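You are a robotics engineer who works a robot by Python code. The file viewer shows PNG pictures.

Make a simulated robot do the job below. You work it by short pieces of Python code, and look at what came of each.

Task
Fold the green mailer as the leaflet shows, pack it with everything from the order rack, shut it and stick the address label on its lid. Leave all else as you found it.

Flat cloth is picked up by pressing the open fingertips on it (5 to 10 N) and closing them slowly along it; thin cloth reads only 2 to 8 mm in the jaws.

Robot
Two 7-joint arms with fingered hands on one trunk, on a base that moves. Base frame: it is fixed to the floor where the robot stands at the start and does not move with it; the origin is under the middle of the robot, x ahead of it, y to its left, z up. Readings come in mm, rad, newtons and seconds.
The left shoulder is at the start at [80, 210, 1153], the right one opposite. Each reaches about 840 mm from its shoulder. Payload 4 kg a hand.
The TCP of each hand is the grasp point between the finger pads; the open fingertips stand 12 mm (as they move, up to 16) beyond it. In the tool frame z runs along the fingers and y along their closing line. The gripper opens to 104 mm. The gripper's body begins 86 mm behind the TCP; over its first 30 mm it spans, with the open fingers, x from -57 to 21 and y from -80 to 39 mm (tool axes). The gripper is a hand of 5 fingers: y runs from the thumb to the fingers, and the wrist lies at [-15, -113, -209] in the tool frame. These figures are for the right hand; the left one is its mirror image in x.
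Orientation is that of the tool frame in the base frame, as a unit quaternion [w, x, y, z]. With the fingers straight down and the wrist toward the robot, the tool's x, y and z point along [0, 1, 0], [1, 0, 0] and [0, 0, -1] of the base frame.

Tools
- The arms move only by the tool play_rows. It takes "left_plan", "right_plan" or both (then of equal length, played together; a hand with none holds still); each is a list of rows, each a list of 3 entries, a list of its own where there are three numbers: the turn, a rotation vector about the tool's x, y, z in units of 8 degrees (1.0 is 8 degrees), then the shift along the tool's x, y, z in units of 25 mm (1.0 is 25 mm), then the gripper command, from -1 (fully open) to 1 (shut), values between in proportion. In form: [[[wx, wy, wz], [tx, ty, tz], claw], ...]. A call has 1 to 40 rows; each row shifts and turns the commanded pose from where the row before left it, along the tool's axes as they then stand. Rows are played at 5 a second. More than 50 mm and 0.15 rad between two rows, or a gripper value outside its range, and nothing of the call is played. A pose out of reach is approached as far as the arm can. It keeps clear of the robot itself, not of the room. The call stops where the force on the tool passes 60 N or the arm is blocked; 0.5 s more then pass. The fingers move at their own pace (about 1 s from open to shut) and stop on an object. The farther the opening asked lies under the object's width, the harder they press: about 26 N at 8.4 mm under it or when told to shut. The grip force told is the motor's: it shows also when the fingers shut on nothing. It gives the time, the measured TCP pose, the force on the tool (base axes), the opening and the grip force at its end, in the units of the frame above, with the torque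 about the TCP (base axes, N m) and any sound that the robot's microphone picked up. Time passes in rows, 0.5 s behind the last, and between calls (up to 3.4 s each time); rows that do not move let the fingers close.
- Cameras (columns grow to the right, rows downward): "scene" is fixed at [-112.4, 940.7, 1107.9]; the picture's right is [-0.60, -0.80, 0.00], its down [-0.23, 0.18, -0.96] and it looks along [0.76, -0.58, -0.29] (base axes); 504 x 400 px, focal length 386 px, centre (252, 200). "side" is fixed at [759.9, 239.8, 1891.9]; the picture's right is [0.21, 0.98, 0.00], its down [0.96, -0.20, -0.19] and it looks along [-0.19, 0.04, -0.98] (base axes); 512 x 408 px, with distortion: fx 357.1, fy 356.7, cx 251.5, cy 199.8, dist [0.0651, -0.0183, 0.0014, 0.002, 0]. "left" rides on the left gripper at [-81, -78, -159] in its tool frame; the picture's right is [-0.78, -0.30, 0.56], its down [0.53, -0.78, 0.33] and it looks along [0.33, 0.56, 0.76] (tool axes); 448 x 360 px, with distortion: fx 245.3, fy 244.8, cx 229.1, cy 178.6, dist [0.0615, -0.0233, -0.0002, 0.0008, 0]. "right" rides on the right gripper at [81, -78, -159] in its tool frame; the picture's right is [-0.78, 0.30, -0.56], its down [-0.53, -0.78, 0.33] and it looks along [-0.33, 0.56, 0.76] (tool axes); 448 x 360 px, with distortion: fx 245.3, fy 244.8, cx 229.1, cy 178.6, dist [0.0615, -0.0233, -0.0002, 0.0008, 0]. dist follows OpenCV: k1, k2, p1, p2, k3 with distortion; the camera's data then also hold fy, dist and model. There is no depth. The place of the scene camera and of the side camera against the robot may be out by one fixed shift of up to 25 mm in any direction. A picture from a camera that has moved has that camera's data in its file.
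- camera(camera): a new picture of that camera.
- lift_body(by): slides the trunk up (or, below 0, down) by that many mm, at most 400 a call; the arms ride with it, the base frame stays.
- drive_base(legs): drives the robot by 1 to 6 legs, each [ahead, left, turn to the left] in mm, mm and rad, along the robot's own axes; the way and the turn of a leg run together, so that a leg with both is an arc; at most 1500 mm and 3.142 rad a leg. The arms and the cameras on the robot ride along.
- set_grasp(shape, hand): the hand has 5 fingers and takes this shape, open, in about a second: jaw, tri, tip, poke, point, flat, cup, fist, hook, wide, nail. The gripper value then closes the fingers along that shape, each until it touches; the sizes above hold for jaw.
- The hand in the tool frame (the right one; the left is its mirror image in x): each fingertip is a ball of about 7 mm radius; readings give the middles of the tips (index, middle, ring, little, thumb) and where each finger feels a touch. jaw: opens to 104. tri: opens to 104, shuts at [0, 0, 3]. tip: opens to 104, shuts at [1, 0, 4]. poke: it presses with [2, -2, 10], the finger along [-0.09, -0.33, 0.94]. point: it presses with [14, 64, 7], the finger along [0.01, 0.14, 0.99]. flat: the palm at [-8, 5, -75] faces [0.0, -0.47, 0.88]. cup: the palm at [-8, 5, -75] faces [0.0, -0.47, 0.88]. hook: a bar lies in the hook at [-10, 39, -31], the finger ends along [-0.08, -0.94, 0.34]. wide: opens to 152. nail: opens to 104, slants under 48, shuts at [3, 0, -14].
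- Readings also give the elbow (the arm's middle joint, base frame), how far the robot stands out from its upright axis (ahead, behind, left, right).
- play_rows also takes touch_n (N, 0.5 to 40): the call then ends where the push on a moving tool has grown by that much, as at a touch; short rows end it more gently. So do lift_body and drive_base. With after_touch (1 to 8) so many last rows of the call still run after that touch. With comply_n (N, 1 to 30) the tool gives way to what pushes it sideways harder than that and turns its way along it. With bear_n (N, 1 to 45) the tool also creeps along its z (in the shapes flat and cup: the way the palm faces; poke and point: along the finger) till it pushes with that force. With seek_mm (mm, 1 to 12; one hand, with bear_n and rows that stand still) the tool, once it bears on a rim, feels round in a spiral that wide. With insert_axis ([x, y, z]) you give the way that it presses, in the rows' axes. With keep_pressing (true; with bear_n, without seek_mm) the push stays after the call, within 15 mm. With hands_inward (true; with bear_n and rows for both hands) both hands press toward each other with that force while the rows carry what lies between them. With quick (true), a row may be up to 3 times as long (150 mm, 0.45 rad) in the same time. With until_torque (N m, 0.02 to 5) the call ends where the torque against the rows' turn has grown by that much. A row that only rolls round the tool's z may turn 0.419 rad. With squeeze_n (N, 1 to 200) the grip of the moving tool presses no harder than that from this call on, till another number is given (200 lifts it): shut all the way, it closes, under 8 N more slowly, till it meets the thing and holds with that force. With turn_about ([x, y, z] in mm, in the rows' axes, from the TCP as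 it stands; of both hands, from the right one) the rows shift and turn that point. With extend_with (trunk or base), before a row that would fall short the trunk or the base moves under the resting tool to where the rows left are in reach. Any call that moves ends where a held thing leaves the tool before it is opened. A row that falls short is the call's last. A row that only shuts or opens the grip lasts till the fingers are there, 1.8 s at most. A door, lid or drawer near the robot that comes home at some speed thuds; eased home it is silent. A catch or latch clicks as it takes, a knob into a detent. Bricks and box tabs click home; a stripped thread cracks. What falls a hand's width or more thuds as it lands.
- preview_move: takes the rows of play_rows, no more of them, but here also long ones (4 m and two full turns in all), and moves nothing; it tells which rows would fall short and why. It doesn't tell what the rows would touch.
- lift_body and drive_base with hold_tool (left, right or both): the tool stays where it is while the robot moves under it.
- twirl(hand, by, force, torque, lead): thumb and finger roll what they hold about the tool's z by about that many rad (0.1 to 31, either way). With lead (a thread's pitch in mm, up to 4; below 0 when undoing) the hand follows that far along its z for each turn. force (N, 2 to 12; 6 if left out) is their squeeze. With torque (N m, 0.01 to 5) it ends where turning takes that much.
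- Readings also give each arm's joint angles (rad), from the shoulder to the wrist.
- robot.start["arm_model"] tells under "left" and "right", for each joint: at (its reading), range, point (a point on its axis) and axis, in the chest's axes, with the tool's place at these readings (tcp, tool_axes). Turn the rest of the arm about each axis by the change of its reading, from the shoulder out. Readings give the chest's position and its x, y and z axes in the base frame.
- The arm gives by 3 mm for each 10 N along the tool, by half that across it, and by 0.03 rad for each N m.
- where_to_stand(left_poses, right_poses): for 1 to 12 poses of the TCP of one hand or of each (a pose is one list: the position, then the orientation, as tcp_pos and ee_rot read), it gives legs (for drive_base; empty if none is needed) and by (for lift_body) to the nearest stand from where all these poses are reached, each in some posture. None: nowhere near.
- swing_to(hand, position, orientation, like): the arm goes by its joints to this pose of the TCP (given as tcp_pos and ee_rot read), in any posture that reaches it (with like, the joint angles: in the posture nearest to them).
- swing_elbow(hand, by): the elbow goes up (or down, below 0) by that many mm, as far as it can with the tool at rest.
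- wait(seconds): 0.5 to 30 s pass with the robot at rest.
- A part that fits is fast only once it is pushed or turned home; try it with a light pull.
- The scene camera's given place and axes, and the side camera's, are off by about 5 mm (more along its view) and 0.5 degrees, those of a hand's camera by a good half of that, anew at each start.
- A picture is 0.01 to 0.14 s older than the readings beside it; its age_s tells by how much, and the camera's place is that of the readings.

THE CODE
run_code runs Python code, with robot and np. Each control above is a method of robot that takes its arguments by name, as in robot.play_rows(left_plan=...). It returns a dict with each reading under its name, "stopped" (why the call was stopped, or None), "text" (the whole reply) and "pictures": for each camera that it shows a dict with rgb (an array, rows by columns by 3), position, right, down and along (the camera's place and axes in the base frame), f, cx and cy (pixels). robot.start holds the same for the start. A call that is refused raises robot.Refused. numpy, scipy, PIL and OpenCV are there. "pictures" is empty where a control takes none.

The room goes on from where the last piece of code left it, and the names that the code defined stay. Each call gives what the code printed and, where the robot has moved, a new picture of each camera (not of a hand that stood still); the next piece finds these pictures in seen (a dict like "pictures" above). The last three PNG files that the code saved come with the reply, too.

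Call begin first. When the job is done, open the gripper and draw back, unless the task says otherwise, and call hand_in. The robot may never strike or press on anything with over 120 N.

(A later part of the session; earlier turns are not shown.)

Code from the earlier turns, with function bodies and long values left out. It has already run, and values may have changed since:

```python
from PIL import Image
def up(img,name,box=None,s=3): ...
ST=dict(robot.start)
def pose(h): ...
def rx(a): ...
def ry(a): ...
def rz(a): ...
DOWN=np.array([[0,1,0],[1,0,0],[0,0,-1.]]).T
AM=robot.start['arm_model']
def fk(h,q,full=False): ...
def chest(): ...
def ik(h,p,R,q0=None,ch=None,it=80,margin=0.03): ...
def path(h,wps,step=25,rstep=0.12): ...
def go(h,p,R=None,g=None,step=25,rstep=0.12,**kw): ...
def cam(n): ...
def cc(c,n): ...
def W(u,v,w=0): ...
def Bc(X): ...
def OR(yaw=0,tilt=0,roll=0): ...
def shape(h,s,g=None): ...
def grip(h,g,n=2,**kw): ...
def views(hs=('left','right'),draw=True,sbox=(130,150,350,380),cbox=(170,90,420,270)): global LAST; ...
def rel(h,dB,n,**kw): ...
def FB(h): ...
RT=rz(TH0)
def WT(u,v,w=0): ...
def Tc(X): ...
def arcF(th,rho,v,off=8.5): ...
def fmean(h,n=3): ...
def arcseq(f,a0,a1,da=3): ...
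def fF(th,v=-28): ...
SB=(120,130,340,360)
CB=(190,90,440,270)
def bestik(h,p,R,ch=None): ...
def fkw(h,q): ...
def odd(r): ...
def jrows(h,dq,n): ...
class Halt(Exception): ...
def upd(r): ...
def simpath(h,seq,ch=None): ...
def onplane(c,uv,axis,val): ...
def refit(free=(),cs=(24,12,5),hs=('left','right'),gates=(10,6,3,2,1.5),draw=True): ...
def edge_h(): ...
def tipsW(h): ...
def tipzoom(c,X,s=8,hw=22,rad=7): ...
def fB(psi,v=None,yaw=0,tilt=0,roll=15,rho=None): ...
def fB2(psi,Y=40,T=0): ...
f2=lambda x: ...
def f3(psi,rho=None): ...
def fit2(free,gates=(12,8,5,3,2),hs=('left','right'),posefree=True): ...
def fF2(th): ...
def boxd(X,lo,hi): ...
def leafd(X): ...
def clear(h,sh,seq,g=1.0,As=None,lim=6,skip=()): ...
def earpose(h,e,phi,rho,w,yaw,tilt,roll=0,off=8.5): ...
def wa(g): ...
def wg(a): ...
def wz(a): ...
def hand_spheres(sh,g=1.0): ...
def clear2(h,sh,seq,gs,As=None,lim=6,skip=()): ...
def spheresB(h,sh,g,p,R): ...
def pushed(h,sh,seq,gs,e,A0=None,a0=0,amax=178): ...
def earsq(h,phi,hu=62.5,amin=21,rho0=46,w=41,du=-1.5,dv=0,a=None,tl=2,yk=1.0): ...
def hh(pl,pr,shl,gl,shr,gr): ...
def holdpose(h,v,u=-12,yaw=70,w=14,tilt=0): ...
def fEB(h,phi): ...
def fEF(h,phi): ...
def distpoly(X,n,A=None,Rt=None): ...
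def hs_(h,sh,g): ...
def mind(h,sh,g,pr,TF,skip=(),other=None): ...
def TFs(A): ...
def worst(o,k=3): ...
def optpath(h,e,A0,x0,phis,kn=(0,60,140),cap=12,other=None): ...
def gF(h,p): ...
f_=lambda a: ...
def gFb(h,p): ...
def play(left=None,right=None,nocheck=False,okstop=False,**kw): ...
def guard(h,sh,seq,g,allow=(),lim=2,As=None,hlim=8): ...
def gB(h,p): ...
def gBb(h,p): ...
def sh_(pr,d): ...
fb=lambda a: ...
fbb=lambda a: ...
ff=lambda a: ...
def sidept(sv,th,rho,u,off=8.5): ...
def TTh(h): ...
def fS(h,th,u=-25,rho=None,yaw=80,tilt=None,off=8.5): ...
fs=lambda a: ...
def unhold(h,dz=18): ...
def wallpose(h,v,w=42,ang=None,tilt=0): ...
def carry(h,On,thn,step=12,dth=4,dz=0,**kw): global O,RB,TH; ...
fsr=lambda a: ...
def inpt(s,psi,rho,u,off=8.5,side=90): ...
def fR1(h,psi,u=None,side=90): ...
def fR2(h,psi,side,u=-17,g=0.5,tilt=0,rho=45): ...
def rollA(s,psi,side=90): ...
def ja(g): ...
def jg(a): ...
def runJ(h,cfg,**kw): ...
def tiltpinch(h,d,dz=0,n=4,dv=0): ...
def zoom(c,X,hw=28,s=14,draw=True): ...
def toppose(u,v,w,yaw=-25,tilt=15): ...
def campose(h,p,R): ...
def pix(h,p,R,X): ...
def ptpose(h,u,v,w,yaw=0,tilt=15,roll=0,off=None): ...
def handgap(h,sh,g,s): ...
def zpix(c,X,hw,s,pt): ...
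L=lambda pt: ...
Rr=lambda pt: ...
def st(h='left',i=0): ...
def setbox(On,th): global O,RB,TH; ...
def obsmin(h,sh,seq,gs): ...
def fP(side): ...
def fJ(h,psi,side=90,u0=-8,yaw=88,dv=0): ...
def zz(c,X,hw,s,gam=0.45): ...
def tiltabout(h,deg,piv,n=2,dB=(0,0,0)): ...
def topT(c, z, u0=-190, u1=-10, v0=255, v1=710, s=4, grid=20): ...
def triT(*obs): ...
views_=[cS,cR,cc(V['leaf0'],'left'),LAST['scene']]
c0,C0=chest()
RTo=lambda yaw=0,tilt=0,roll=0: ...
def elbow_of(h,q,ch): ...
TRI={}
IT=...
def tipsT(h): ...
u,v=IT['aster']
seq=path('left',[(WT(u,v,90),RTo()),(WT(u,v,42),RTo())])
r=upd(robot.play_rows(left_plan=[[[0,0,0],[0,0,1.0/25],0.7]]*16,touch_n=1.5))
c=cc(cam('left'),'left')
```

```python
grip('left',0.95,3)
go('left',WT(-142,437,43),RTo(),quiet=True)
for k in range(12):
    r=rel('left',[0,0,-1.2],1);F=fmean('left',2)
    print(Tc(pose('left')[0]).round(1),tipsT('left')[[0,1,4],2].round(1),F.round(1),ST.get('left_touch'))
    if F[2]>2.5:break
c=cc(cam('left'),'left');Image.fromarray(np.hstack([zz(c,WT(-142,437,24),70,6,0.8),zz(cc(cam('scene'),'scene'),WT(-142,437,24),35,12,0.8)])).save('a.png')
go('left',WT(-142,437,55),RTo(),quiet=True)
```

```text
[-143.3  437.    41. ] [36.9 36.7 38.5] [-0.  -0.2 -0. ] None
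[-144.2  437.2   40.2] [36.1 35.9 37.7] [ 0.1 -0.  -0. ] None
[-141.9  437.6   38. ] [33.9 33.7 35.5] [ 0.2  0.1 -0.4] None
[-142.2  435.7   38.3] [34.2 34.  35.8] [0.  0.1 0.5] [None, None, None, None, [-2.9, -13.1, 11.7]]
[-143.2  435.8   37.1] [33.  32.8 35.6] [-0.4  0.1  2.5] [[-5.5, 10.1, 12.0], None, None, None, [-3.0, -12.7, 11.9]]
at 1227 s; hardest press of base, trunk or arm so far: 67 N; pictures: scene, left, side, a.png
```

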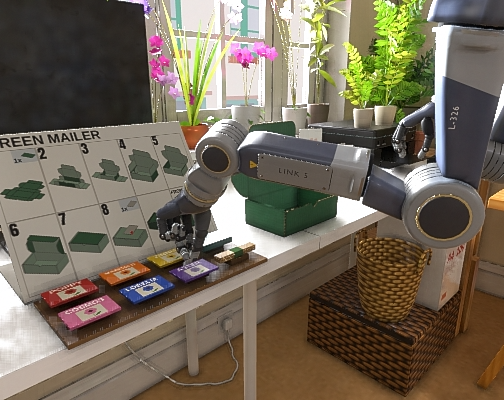

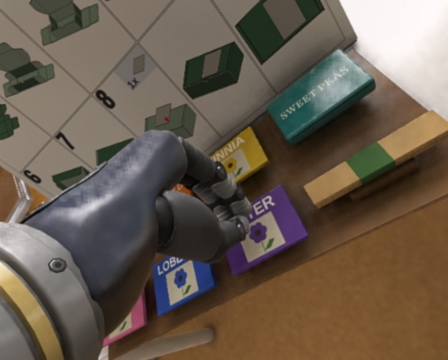

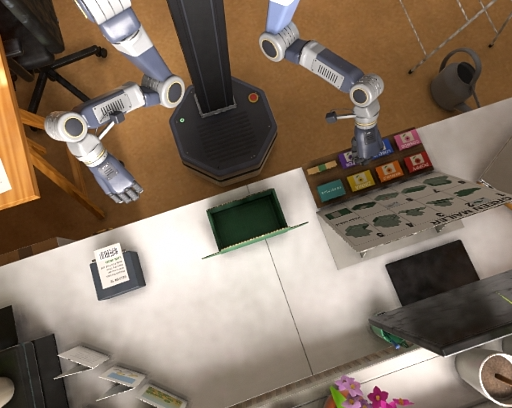

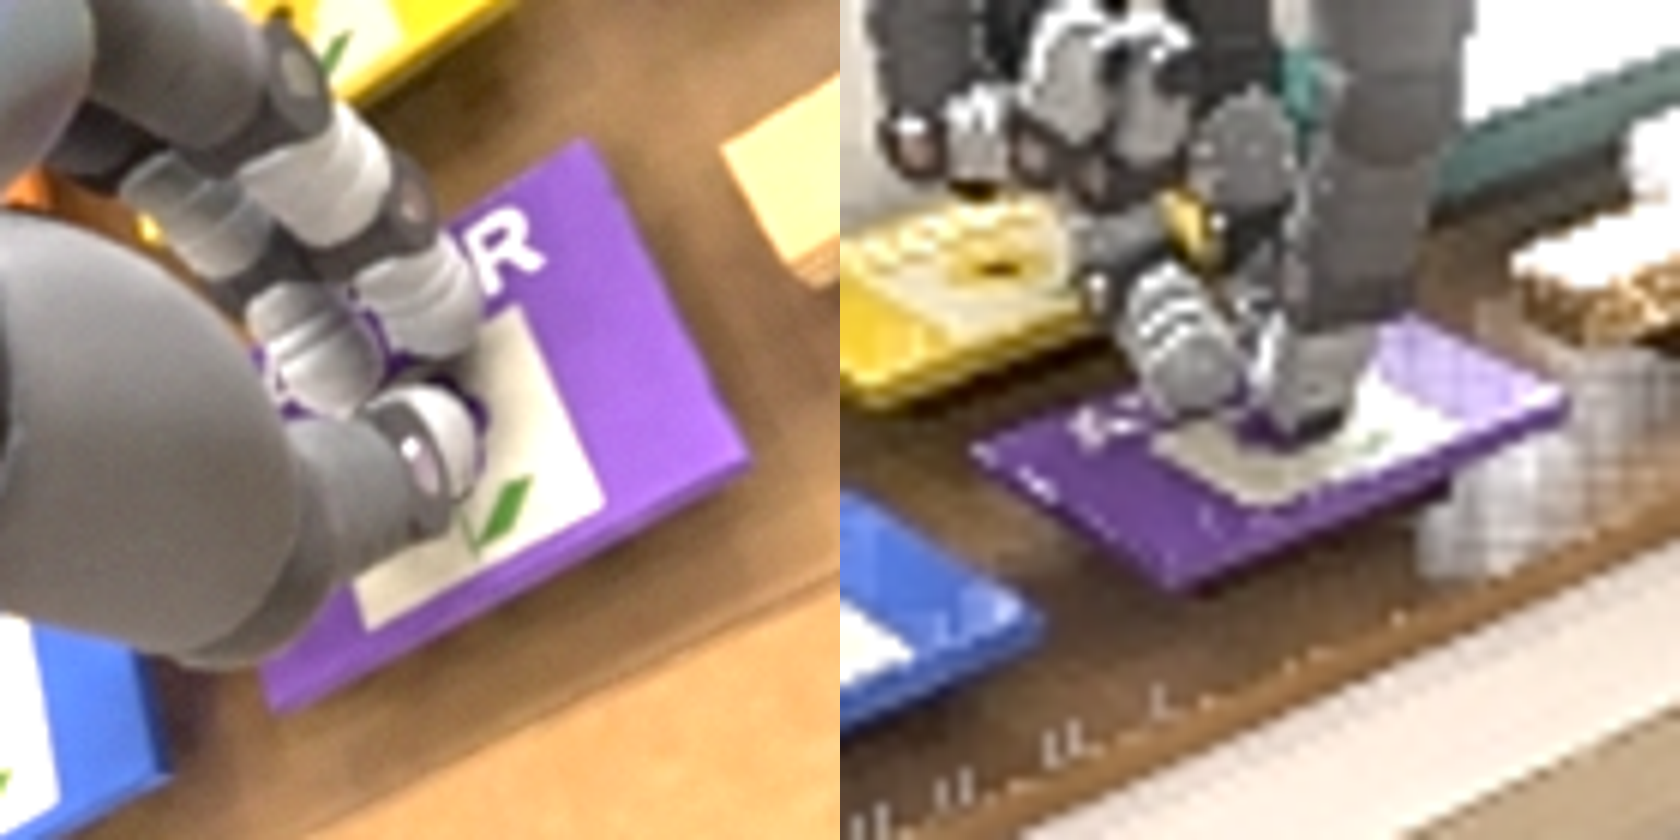

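```python
IT={'aster':(-141.5,435.5),'lobelia':(-141.5,531),'cosmos':(-141.5,627),'zinnia':(-62.3,435.5),'marigold':(-62.3,531),'poppy':(-62.3,627),'tin':(-62.3,332.5),'bundle':(-141.5,332.5)}
for u in (-5,0,5,10):
  for v in (40,-40):
    print(u,v,clear2('left','tri',[(W(u,v,w),OR()) for w in (15,30,60,100)],[-0.15]*4,lim=10))
def pick(nm,z=26.5,g0=-0.22,sq=6,lift=105):
    u,v=IT[nm];p,R=pose('left');zc=Tc(p)[2]
    wps=[(WT(u,v,max(zc,60)),RTo()),(WT(u,v,48),RTo())]
    play(left=path('left',wps),gl=g0,quiet=True)
    r=go('left',WT(u,v,z),RTo(),step=4,quiet=True,touch_n=3)
    print(nm,'down',Tc(pose('left')[0]).round(1),r['stopped'],ST.get('left_touch'))
    if r['stopped']: raise Halt()
    grip('left',1,5,squeeze_n=sq);print(' w',ST['left_width'],ST['left_finger_force'],ST.get('left_touch'))
    go('left',WT(u-3,v,z+20),RTo(),step=7,quiet=True);go('left',WT(min(u,-110),v,lift),RTo(),quiet=True)
    print(' lifted w',ST['left_width'],ST.get('left_touch'))
pick('aster')
c=cc(cam('left'),'left');Image.fromarray(np.hstack([zz(c,pose('left')[0],70,6,0.8),zz(cc(cam('scene'),'scene'),pose('left')[0],35,12,0.8)])).save('a.png')
```

```text
-5 40 {('tip0', 'floor'): (1.2, 0), ('tip1', 'floor'): (1.2, 0), ('thumbtip', 'floor'): (2.2, 0), ('thumb', 'front'): (6.3, 0), ('thumbtip', 'front'): (7.3, 0), ('f3', 'inL'): (9.9, 0), ('tip0', 'table'): (4.0, 0), ('tip1', 'table'): (4.0, 0), ('thumbtip', 'table'): (5.0, 0)}
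-5 -40 {('tip0', 'floor'): (1.2, 0), ('tip1', 'floor'): (1.2, 0), ('thumbtip', 'floor'): (2.2, 0), ('thumb', 'front'): (6.3, 0), ('thumbtip', 'front'): (7.3, 0), ('tip0', 'table'): (4.0, 0), ('tip1', 'table'): (4.0, 0), ('thumbtip', 'table'): (5.0, 0)}
0 40 {('tip0', 'floor'): (1.2, 0), ('tip1', 'floor'): (1.2, 0), ('thumbtip', 'floor'): (2.2, 0), ('f0', 'back'): (8.5, 0), ('f1', 'back'): (8.5, 0), ('f3', 'inL'): (9.9, 0), ('tip0', 'table'): (4.0, 0), ('tip1', 'table'): (4.0, 0), ('thumbtip', 'table'): (5.0, 0), ('f0', 'lid'): (9.5, 1), ('f1', 'lid'): (9.5, 1)}
0 -40 {('tip0', 'floor'): (1.2, 0), ('tip1', 'floor'): (1.2, 0), ('thumbtip', 'floor'): (2.2, 0), ('f0', 'back'): (8.5, 0), ('f1', 'back'): (8.5, 0), ('tip0', 'table'): (4.0, 0), ('tip1', 'table'): (4.0, 0), ('thumbtip', 'table'): (5.0, 0), ('f0', 'lid'): (9.5, 1), ('f1', 'lid'): (9.5, 1)}
5 40 {('tip0', 'floor'): (1.2, 0), ('tip1', 'floor'): (1.2, 0), ('thumbtip', 'floor'): (2.2, 0), ('f0', 'back'): (3.5, 0), ('tip0', 'back'): (9.0, 0), ('f1', 'back'): (3.5, 0), ('tip1', 'back'): (9.0, 0), ('f3', 'inL'): (9.9, 0), ('tip0', 'table'): (4.0, 0), ('tip1', 'table'): (4.0, 0), ('thumbtip', 'table'): (5.0, 0), ('f0', 'lid'): (4.5, 1), ('f1', 'lid'): (4.5, 1)}
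5 -40 {('tip0', 'floor'): (1.2, 0), ('tip1', 'floor'): (1.2, 0), ('thumbtip', 'floor'): (2.2, 0), ('f0', 'back'): (3.5, 0), ('tip0', 'back'): (9.0, 0), ('f1', 'back'): (3.5, 0), ('tip1', 'back'): (9.0, 0), ('tip0', 'table'): (4.0, 0), ('tip1', 'table'): (4.0, 0), ('thumbtip', 'table'): (5.0, 0), ('f0', 'lid'): (4.5, 1), ('f1', 'lid'): (4.5, 1)}
10 40 {('tip0', 'floor'): (1.2, 0), ('tip1', 'floor'): (1.2, 0), ('thumbtip', 'floor'): (2.2, 0), ('f0', 'back'): (-1.5, 0), ('tip0', 'back'): (4.0, 0), ('f1', 'back'): (-1.5, 0), ('tip1', 'back'): (4.0, 0), ('f0', 'lid'): (-0.3, 1), ('f1', 'lid'): (-0.3, 1), ('f3', 'inL'): (9.9, 0), ('tip0', 'table'): (4.0, 0), ('tip1', 'table'): (4.0, 0), ('thumbtip', 'table'): (5.0, 0), ('tip0', 'lid'): (6.0, 2), ('tip1', 'lid'): (6.0, 2)}
10 -40 {('tip0', 'floor'): (1.2, 0), ('tip1', 'floor'): (1.2, 0), ('thumbtip', 'floor'): (2.2, 0), ('f0', 'back'): (-1.5, 0), ('tip0', 'back'): (4.0, 0), ('f1', 'back'): (-1.5, 0), ('tip1', 'back'): (4.0, 0), ('f0', 'lid'): (-0.3, 1), ('f1', 'lid'): (-0.3, 1), ('tip0', 'table'): (4.0, 0), ('tip1', 'table'): (4.0, 0), ('thumbtip', 'table'): (5.0, 0), ('tip0', 'lid'): (6.0, 2), ('tip1', 'lid'): (6.0, 2)}
aster down [-141.9  435.5   26.8] None None
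 w 46.1 5.8 [[-9.2, 22.4, 4.0], [10.4, 22.4, 3.6], None, None, [0.6, -27.8, 3.7]]
 lifted w 45.9 [[-8.7, 22.6, 3.6], [9.5, 22.3, 4.2], None, None, [0.1, -28.2, 2.2]]
at 1233 s; hardest press of base, trunk or arm so far: 67 N; pictures: scene, left, side, a.png
```

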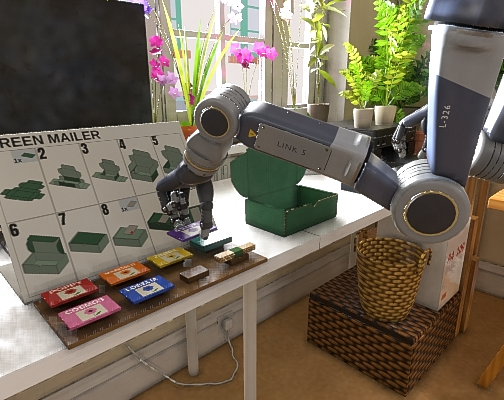

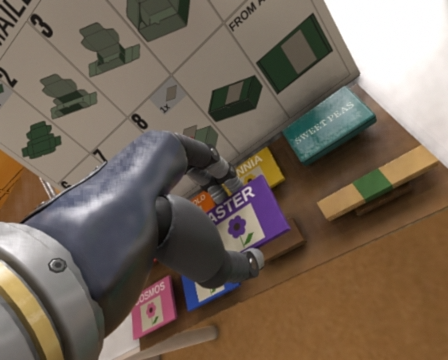

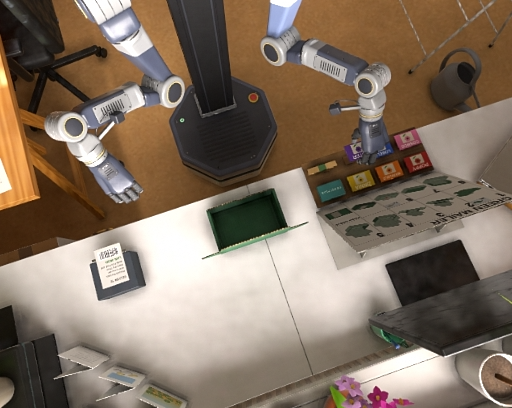

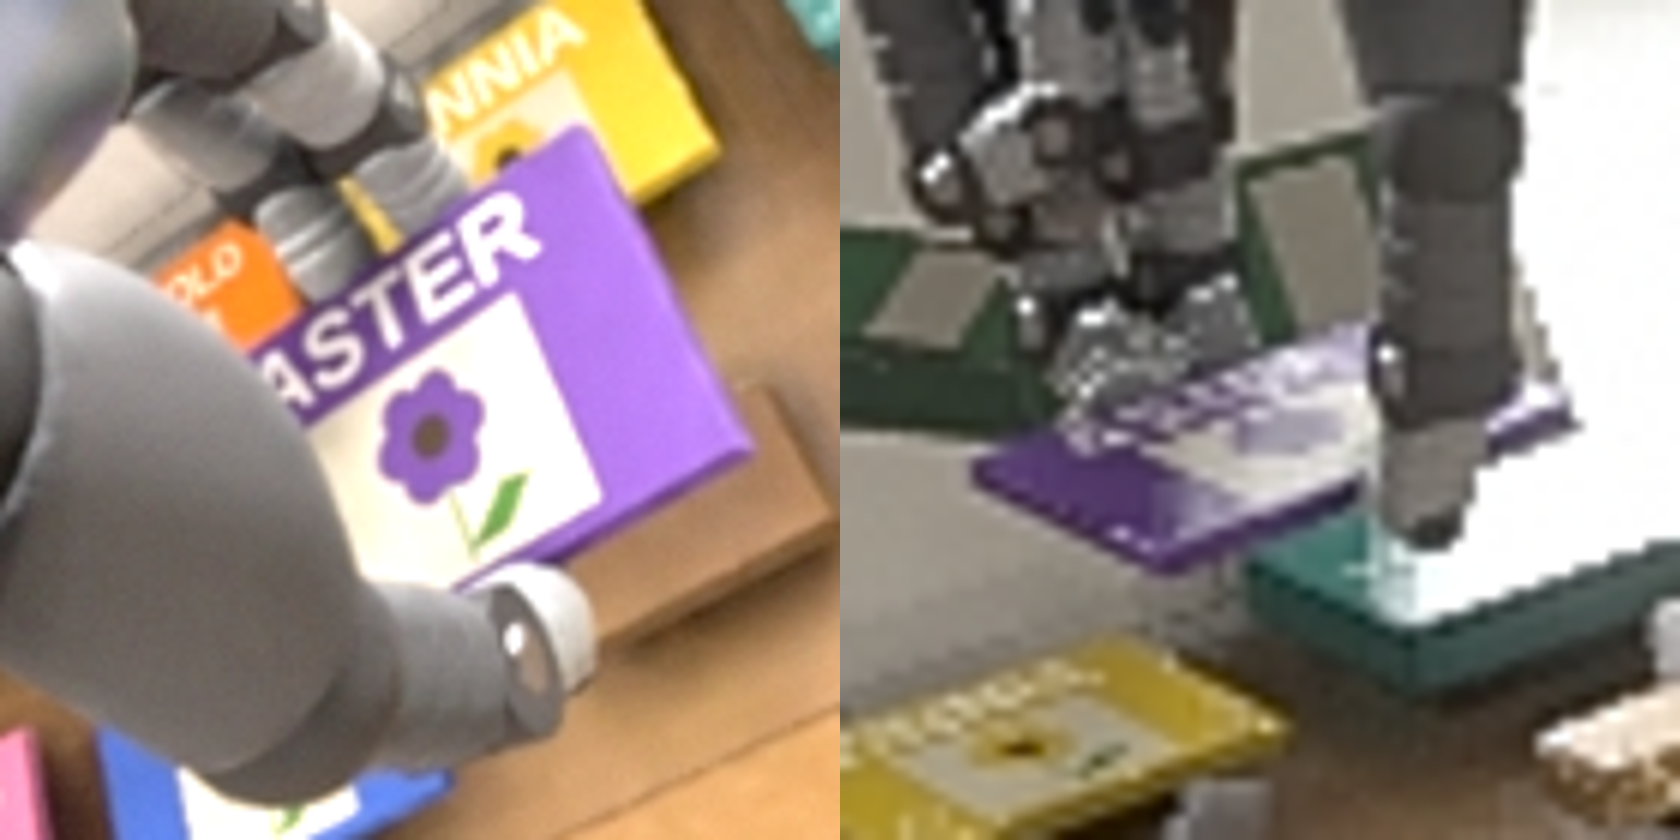

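```python
def place(v,w,u=-1,g1=-0.13,out=True):
    seq=path('left',[(W(-35,max(v,60),108),OR()),(W(u,v,104),OR()),(W(u,v,w+14),OR())],step=22)
    j6,mg,er,q=simpath('left',seq)
    if er>2: print('reach',er);raise Halt()
    guard('left','tri',seq,0.1,lim=3)
    play(left=seq,quiet=True);print(' w',ST['left_width'],'elbow',(Tc(np.array(ST['left_elbow']))-Tc(np.array(ST['chest position']))).round(0))
    r=go('left',W(u,v,w),OR(),step=3,quiet=True,touch_n=2.5)
    print(' at',Bc(pose('left')[0]).round(1),r['stopped'],FB('left'))
    grip('left',g1,4);print(' open',ST['left_width'],ST.get('left_touch'))
    if out:
        play(left=path('left',[(W(u,v,w+25),OR())],step=9)+path('left',[(W(u,v,100),OR())])[-3:],quiet=True)
place(-40,15.5)
views(hs=('left',),sbox=SB,cbox=CB)
```

```text
clear left {}
  hands (120.1, 'cam', 'f0', 22)
 w 45.9 elbow [ 204.   88. -240.]
 at [ -1.8 -38.   15.9] None [-0.3   0.03  1.4 ]
 open 58.5 None
at 1243 s; hardest press of base, trunk or arm so far: 67 N; pictures: scene, left, side, a.png, b.png
```

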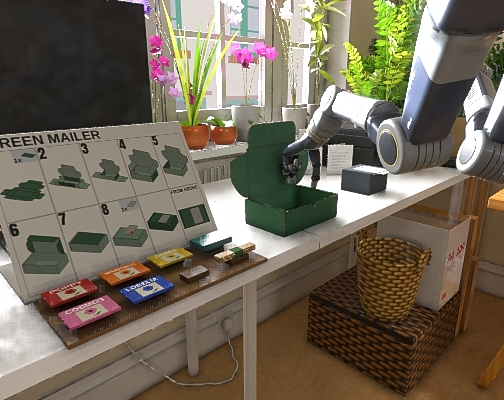

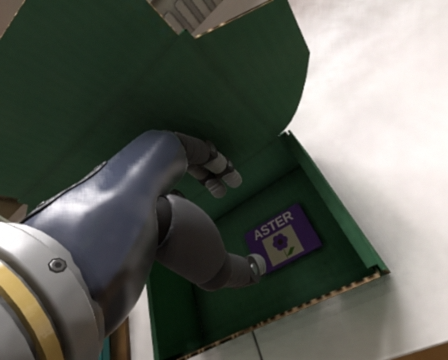

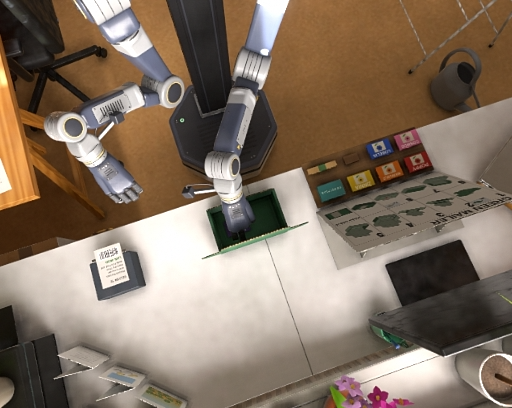

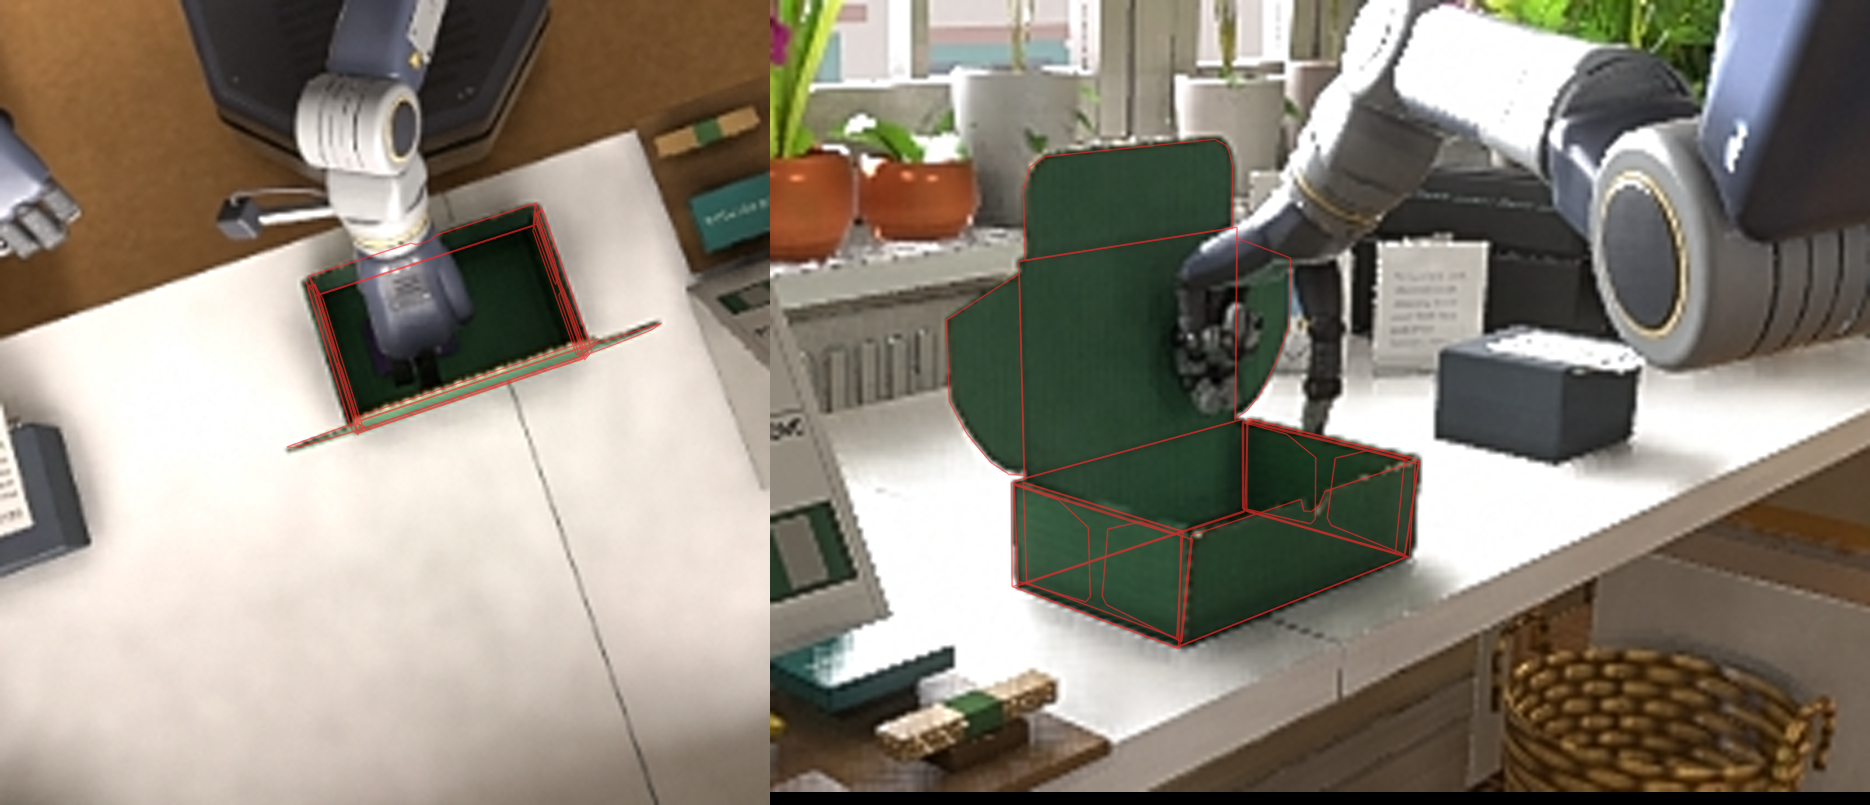

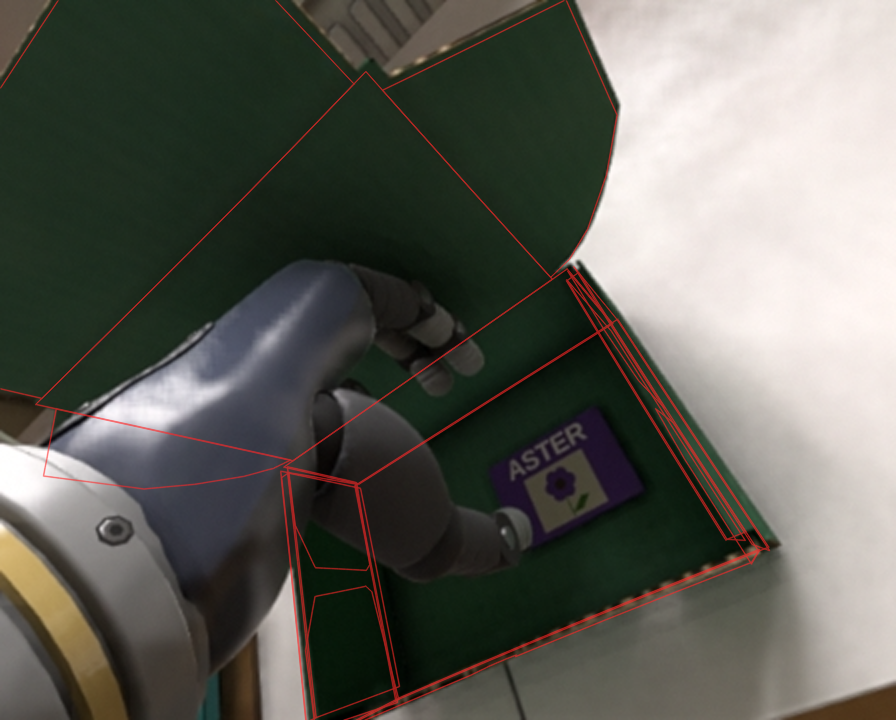

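```python
def via(g=-0.22):
    seq=path('left',[(W(-30,Bc(pose('left')[0])[1]+20,108),OR()),(WT(-120,250,108),RTo())])
    guard('left','tri',seq,g,lim=3);play(left=seq,quiet=True)
via();pick('lobelia');place(39,15.5)
via();pick('cosmos');place(-41,16.5)
views(hs=('left',),sbox=SB,cbox=CB,draw=False)
```

```text
clear left {}
  hands (126.7, 'cam', 'palm', 0)
lobelia down [-142.8  531.9   27.3] None None
 w 46.0 5.6 [[-9.5, 23.5, 4.1], [7.6, 24.9, 4.1], None, None, [-0.2, -25.9, 3.6]]
 lifted w 46.0 [[-7.9, 23.9, 3.5], [8.3, 25.2, 3.9], None, None, [0.1, -27.1, 2.7]]
clear left {}
  hands (193.0, 'cam', 'f0', 24)
 w 46.0 elbow [ 179.  119. -270.]
 at [-1.2 37.2 16.4] None [ 0.43  0.25 -0.6 ]
 open 58.1 None
clear left {}
  hands (202.1, 'cam', 'palm', 0)
cosmos down [-142.2  625.    25.9] None None
 w 46.2 6.1 [[-8.7, 24.3, 3.8], [7.6, 23.7, 4.3], None, None, [-0.2, -26.8, 2.9]]
 lifted w 46.2 [[-8.8, 23.8, 4.3], [8.4, 23.5, 3.8], None, None, [0.0, -26.8, 2.4]]
clear left {}
  hands (119.9, 'cam', 'f0', 31)
 w 46.1 elbow [ 200.   77. -239.]
 at [ -0.6 -40.4  15.8] None [ 0.01 -0.81  0.3 ]
 open 58.1 None
at 1291 s; hardest press of base, trunk or arm so far: 67 N; pictures: scene, side, a.png, b.png
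```

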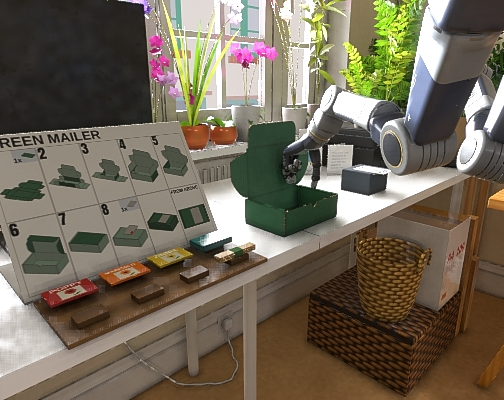

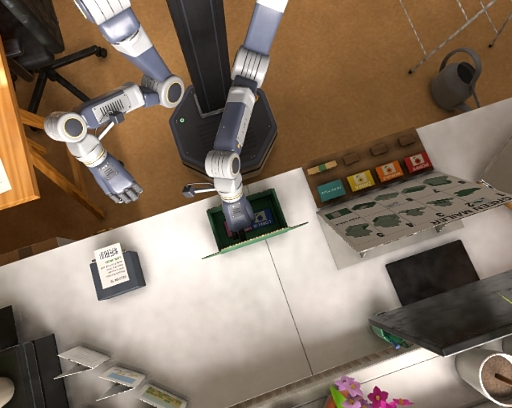

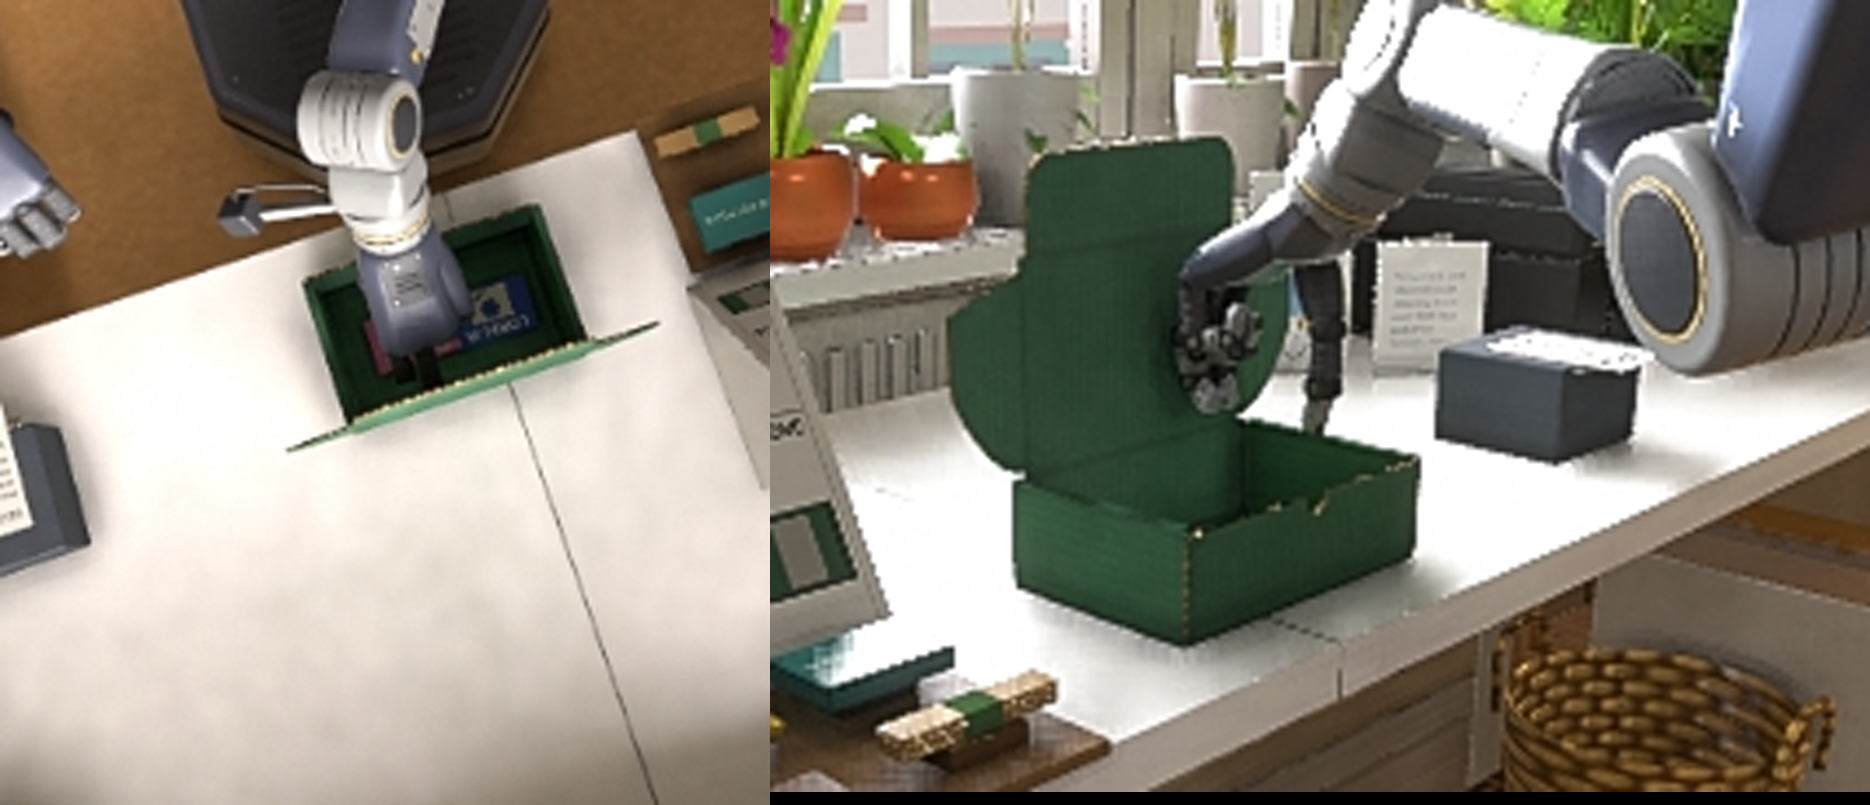

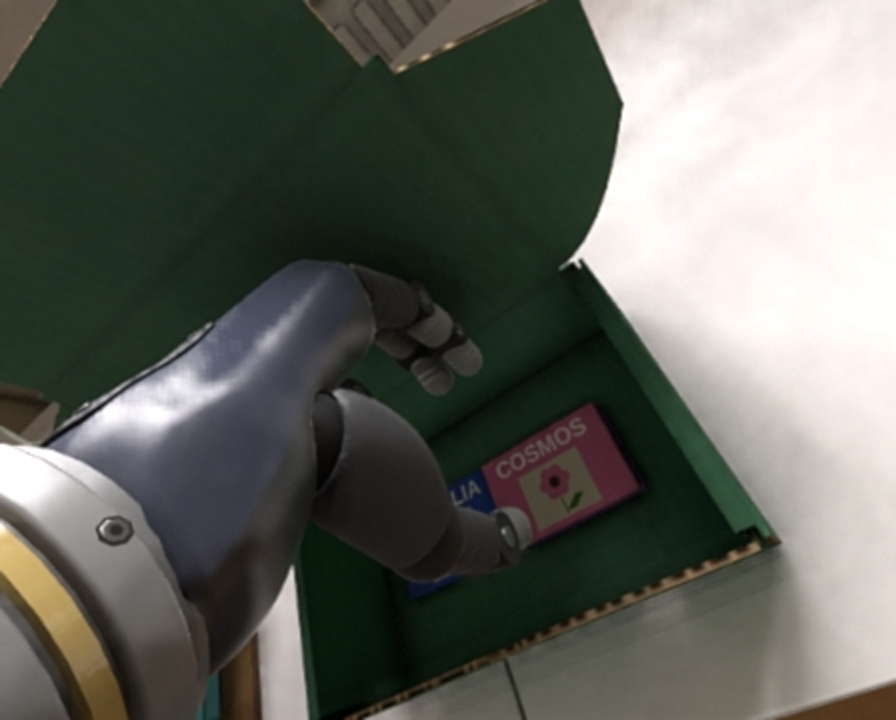

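```python
via(-0.15);pick('zinnia',g0=-0.15)
c=cc(cam('left'),'left');Image.fromarray(np.hstack([zz(c,pose('left')[0],70,6,0.8),zz(cc(cam('scene'),'scene'),pose('left')[0],35,12,0.8)])).save('a.png')
```

```text
clear left {}
  hands (128.1, 'cam', 'palm', 0)
zinnia down [-64.7 437.8  28.7] None None
 w 46.2 6.0 [[-7.9, 26.0, 3.9], [9.1, 24.3, 4.0], None, None, [-0.2, -26.6, 4.0]]
 lifted w 45.9 [[-8.1, 24.8, 4.1], [9.0, 24.3, 4.5], None, None, [0.1, -27.1, 5.4]]
at 1302 s; hardest press of base, trunk or arm so far: 67 N; pictures: scene, left, side, a.png
```

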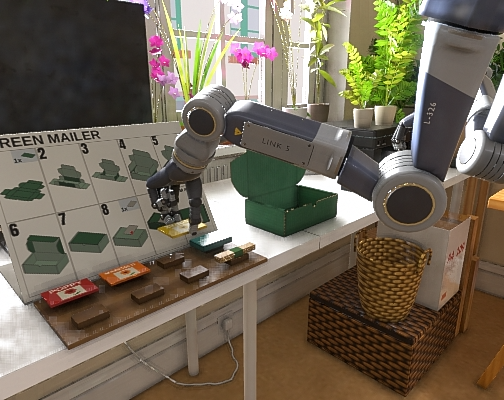

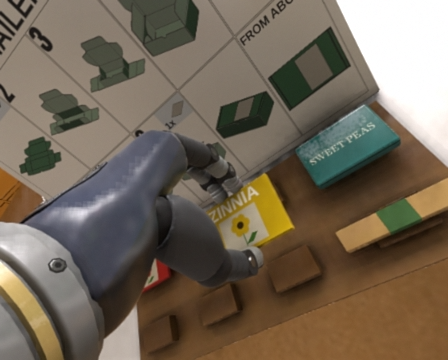

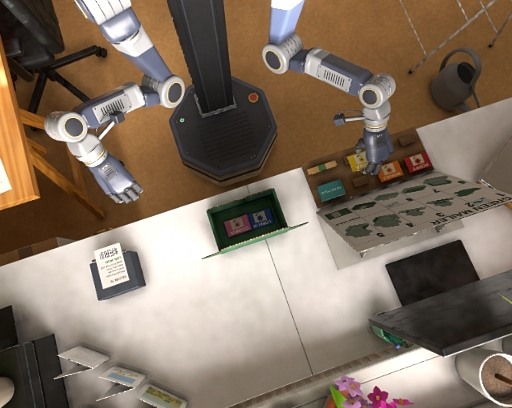

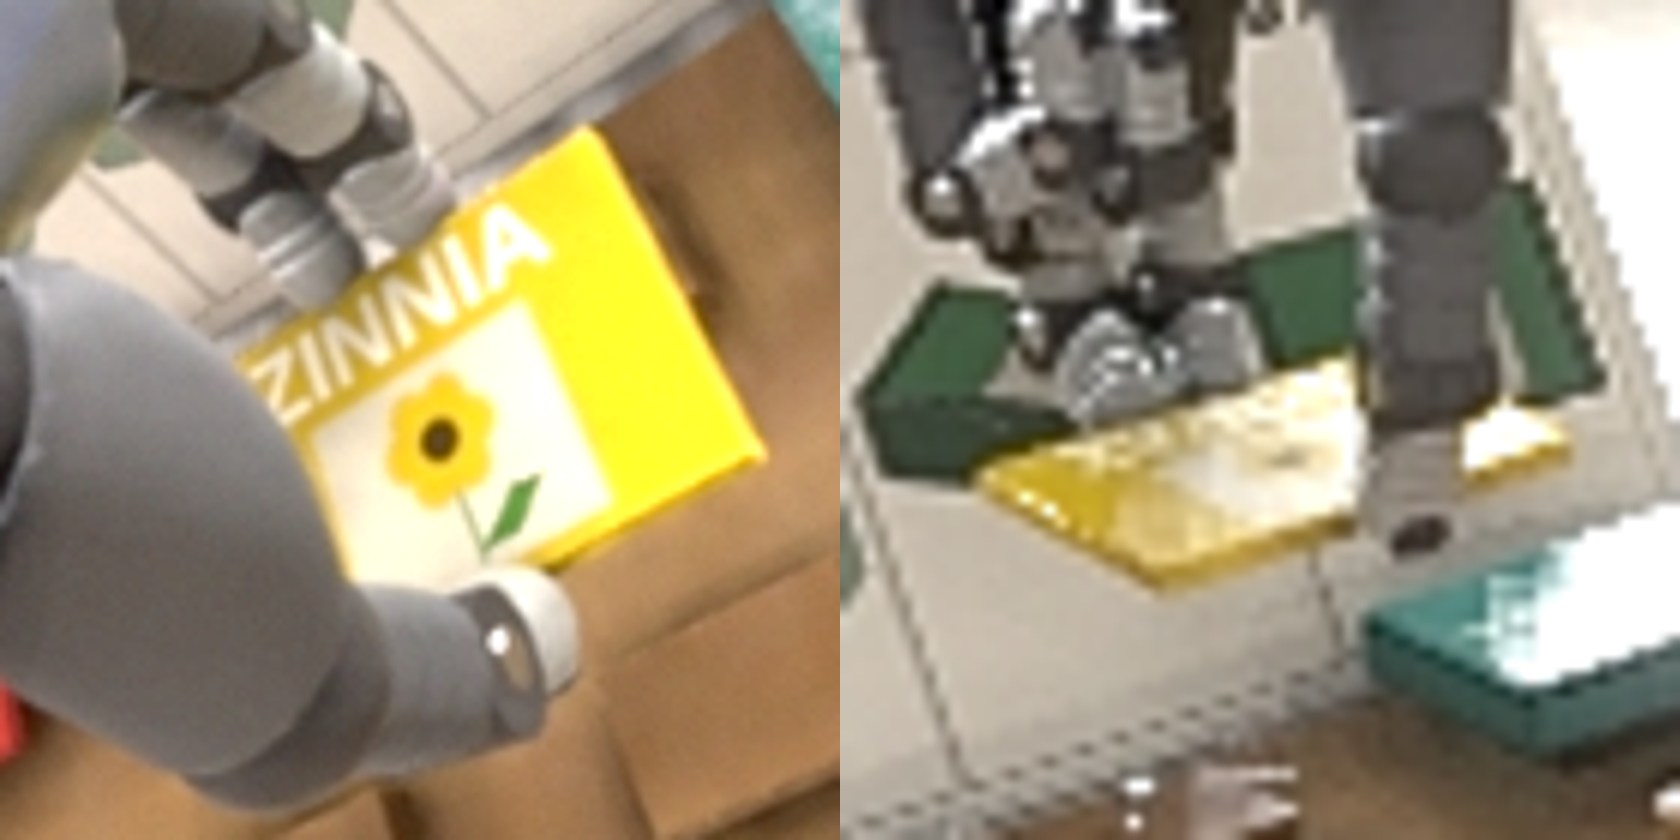

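```python
place(41,17)
via(-0.15);pick('marigold',g0=-0.15,z=26);place(-41,21)
via(-0.15);pick('poppy',g0=-0.15,z=26);place(41,21)
via(-0.2)
views(hs=('left',),sbox=SB,cbox=CB,draw=False)
```

```text
clear left {}
  hands (196.7, 'cam', 'f0', 19)
 w 45.7 elbow [ 173.  118. -271.]
 at [-0.  39.6 17.5] None [0.34 0.36 1.3 ]
 open 58.5 [None, [9.1, 66.1, -35.9], None, None, None]
clear left {}
  hands (204.7, 'cam', 'palm', 0)
marigold down [-61.2 531.9  26.7] None None
 w 45.0 6.4 [[-9.4, 23.9, 3.8], [8.3, 22.6, 3.9], None, None, [0.5, -26.5, 2.8]]
 lifted w 45.0 [[-8.8, 23.9, 3.5], [9.2, 23.0, 4.2], None, None, [0.3, -26.8, 2.6]]
clear left {}
  hands (121.8, 'cam', 'f0', 27)
 w 45.0 elbow [ 193.   76. -240.]
 at [ -0.2 -40.5  21.9] None [-0.14 -1.29  0.2 ]
 open 59.3 [None, [8.7, 65.0, -36.5], None, None, None]
clear left {}
  hands (126.5, 'cam', 'palm', 0)
poppy down [-61.9 626.1  25.2] None None
 w 44.9 6.3 [[-9.0, 23.7, 4.1], [8.0, 24.2, 4.4], None, None, [-0.2, -27.4, 2.7]]
 lifted w 44.9 [[-9.1, 23.6, 3.4], [8.2, 24.1, 3.6], None, None, [-0.1, -27.1, 3.2]]
clear left {}
  hands (196.5, 'cam', 'f0', 29)
 w 44.9 elbow [ 176.  107. -264.]
stopped: stopped in row 5 (left hand): the force on the tool changed by as much as was asked; the commanded pose now lies on the row's line, as far along as the tool got
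 at [-1.  40.  23.5] stopped in row 5 (left hand): the force on the tool changed by as much as was asked; the commanded pose now lies on the row's line, as far along as the tool got [ 0.71  0.02 -0.8 ]
 open 60.0 None
clear left {}
  hands (204.3, 'cam', 'palm', 0)
at 1362 s; hardest press of base, trunk or arm so far: 67 N; pictures: scene, left, side, a.png, b.png
```

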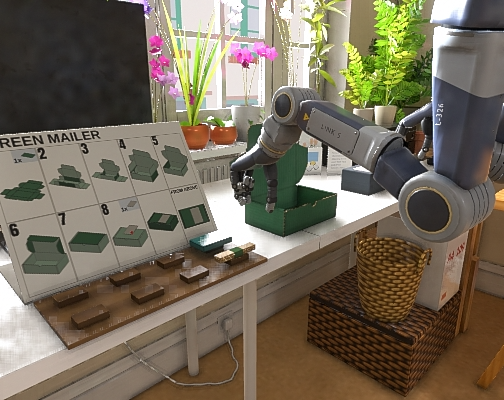

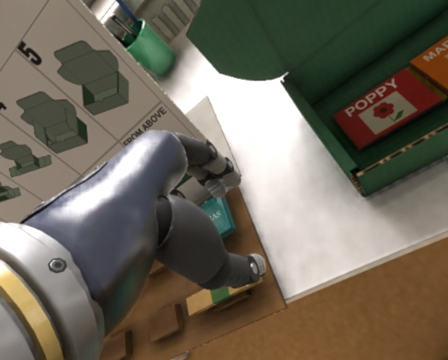

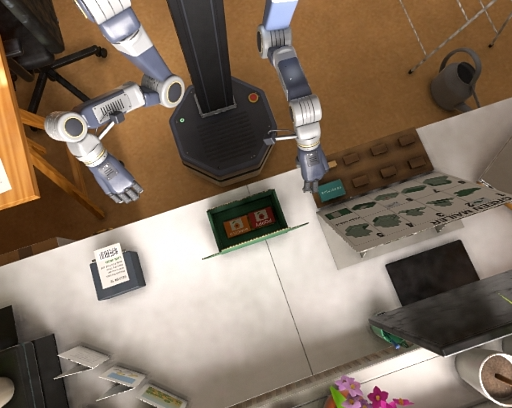

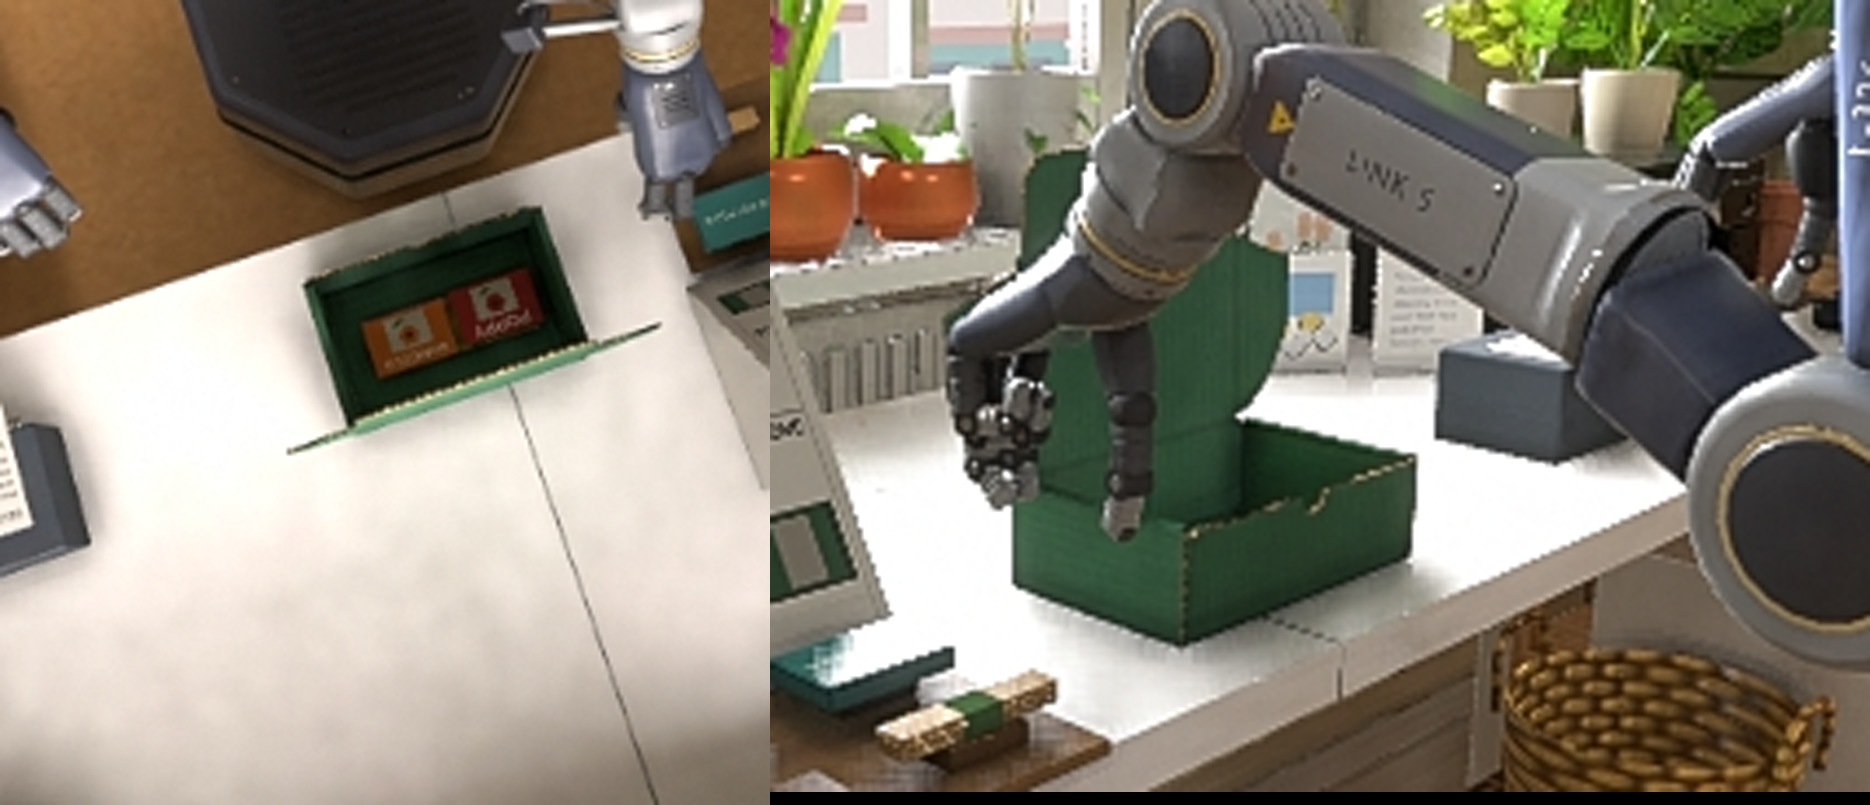

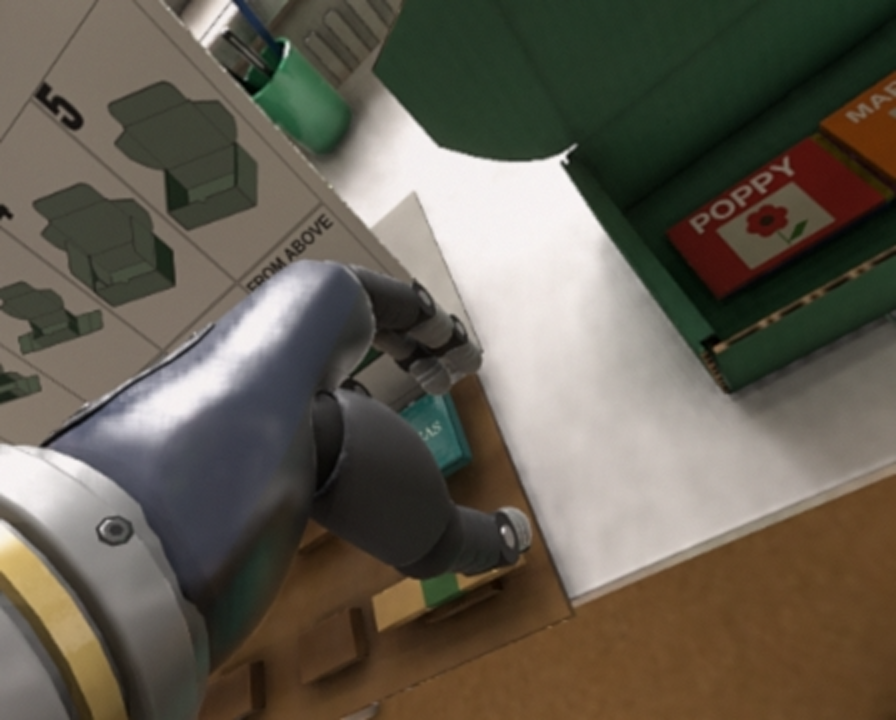

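```python
pick('tin',g0=-0.19,z=31.5,sq=9)
c=cc(cam('left'),'left');Image.fromarray(np.hstack([zz(c,pose('left')[0],70,6,0.8),zz(cc(cam('scene'),'scene'),pose('left')[0],35,12,0.8)])).save('c.png')
print(ST['left_force'])
if ST['left_width']>44:
    place(0,28.5,u=-3,g1=-0.15);via(0.3)
views(hs=('left',),sbox=SB,cbox=CB,draw=False)
```

```text
tin down [-61.6 332.5  31.9] None None
 w 47.0 9.1 [[-9.5, 25.4, 4.3], [8.7, 25.2, 4.3], None, None, [0.4, -28.0, 2.3]]
 lifted w 47.0 [[-9.0, 25.2, 3.4], [8.5, 25.2, 3.7], None, None, [0.3, -26.8, 3.0]]
[-0.3, -0.1, -0.3]
clear left {}
  hands (156.8, 'cam', 'f0', 16)
 w 47.0 elbow [ 179.   96. -258.]
 at [-3.8  0.2 29.9] None [ 1.2  -0.03 -0.2 ]
 open 58.8 None
clear left {}
  hands (164.1, 'cam', 'palm', 0)
at 1381 s; hardest press of base, trunk or arm so far: 67 N; pictures: scene, side, c.png, a.png, b.png
```

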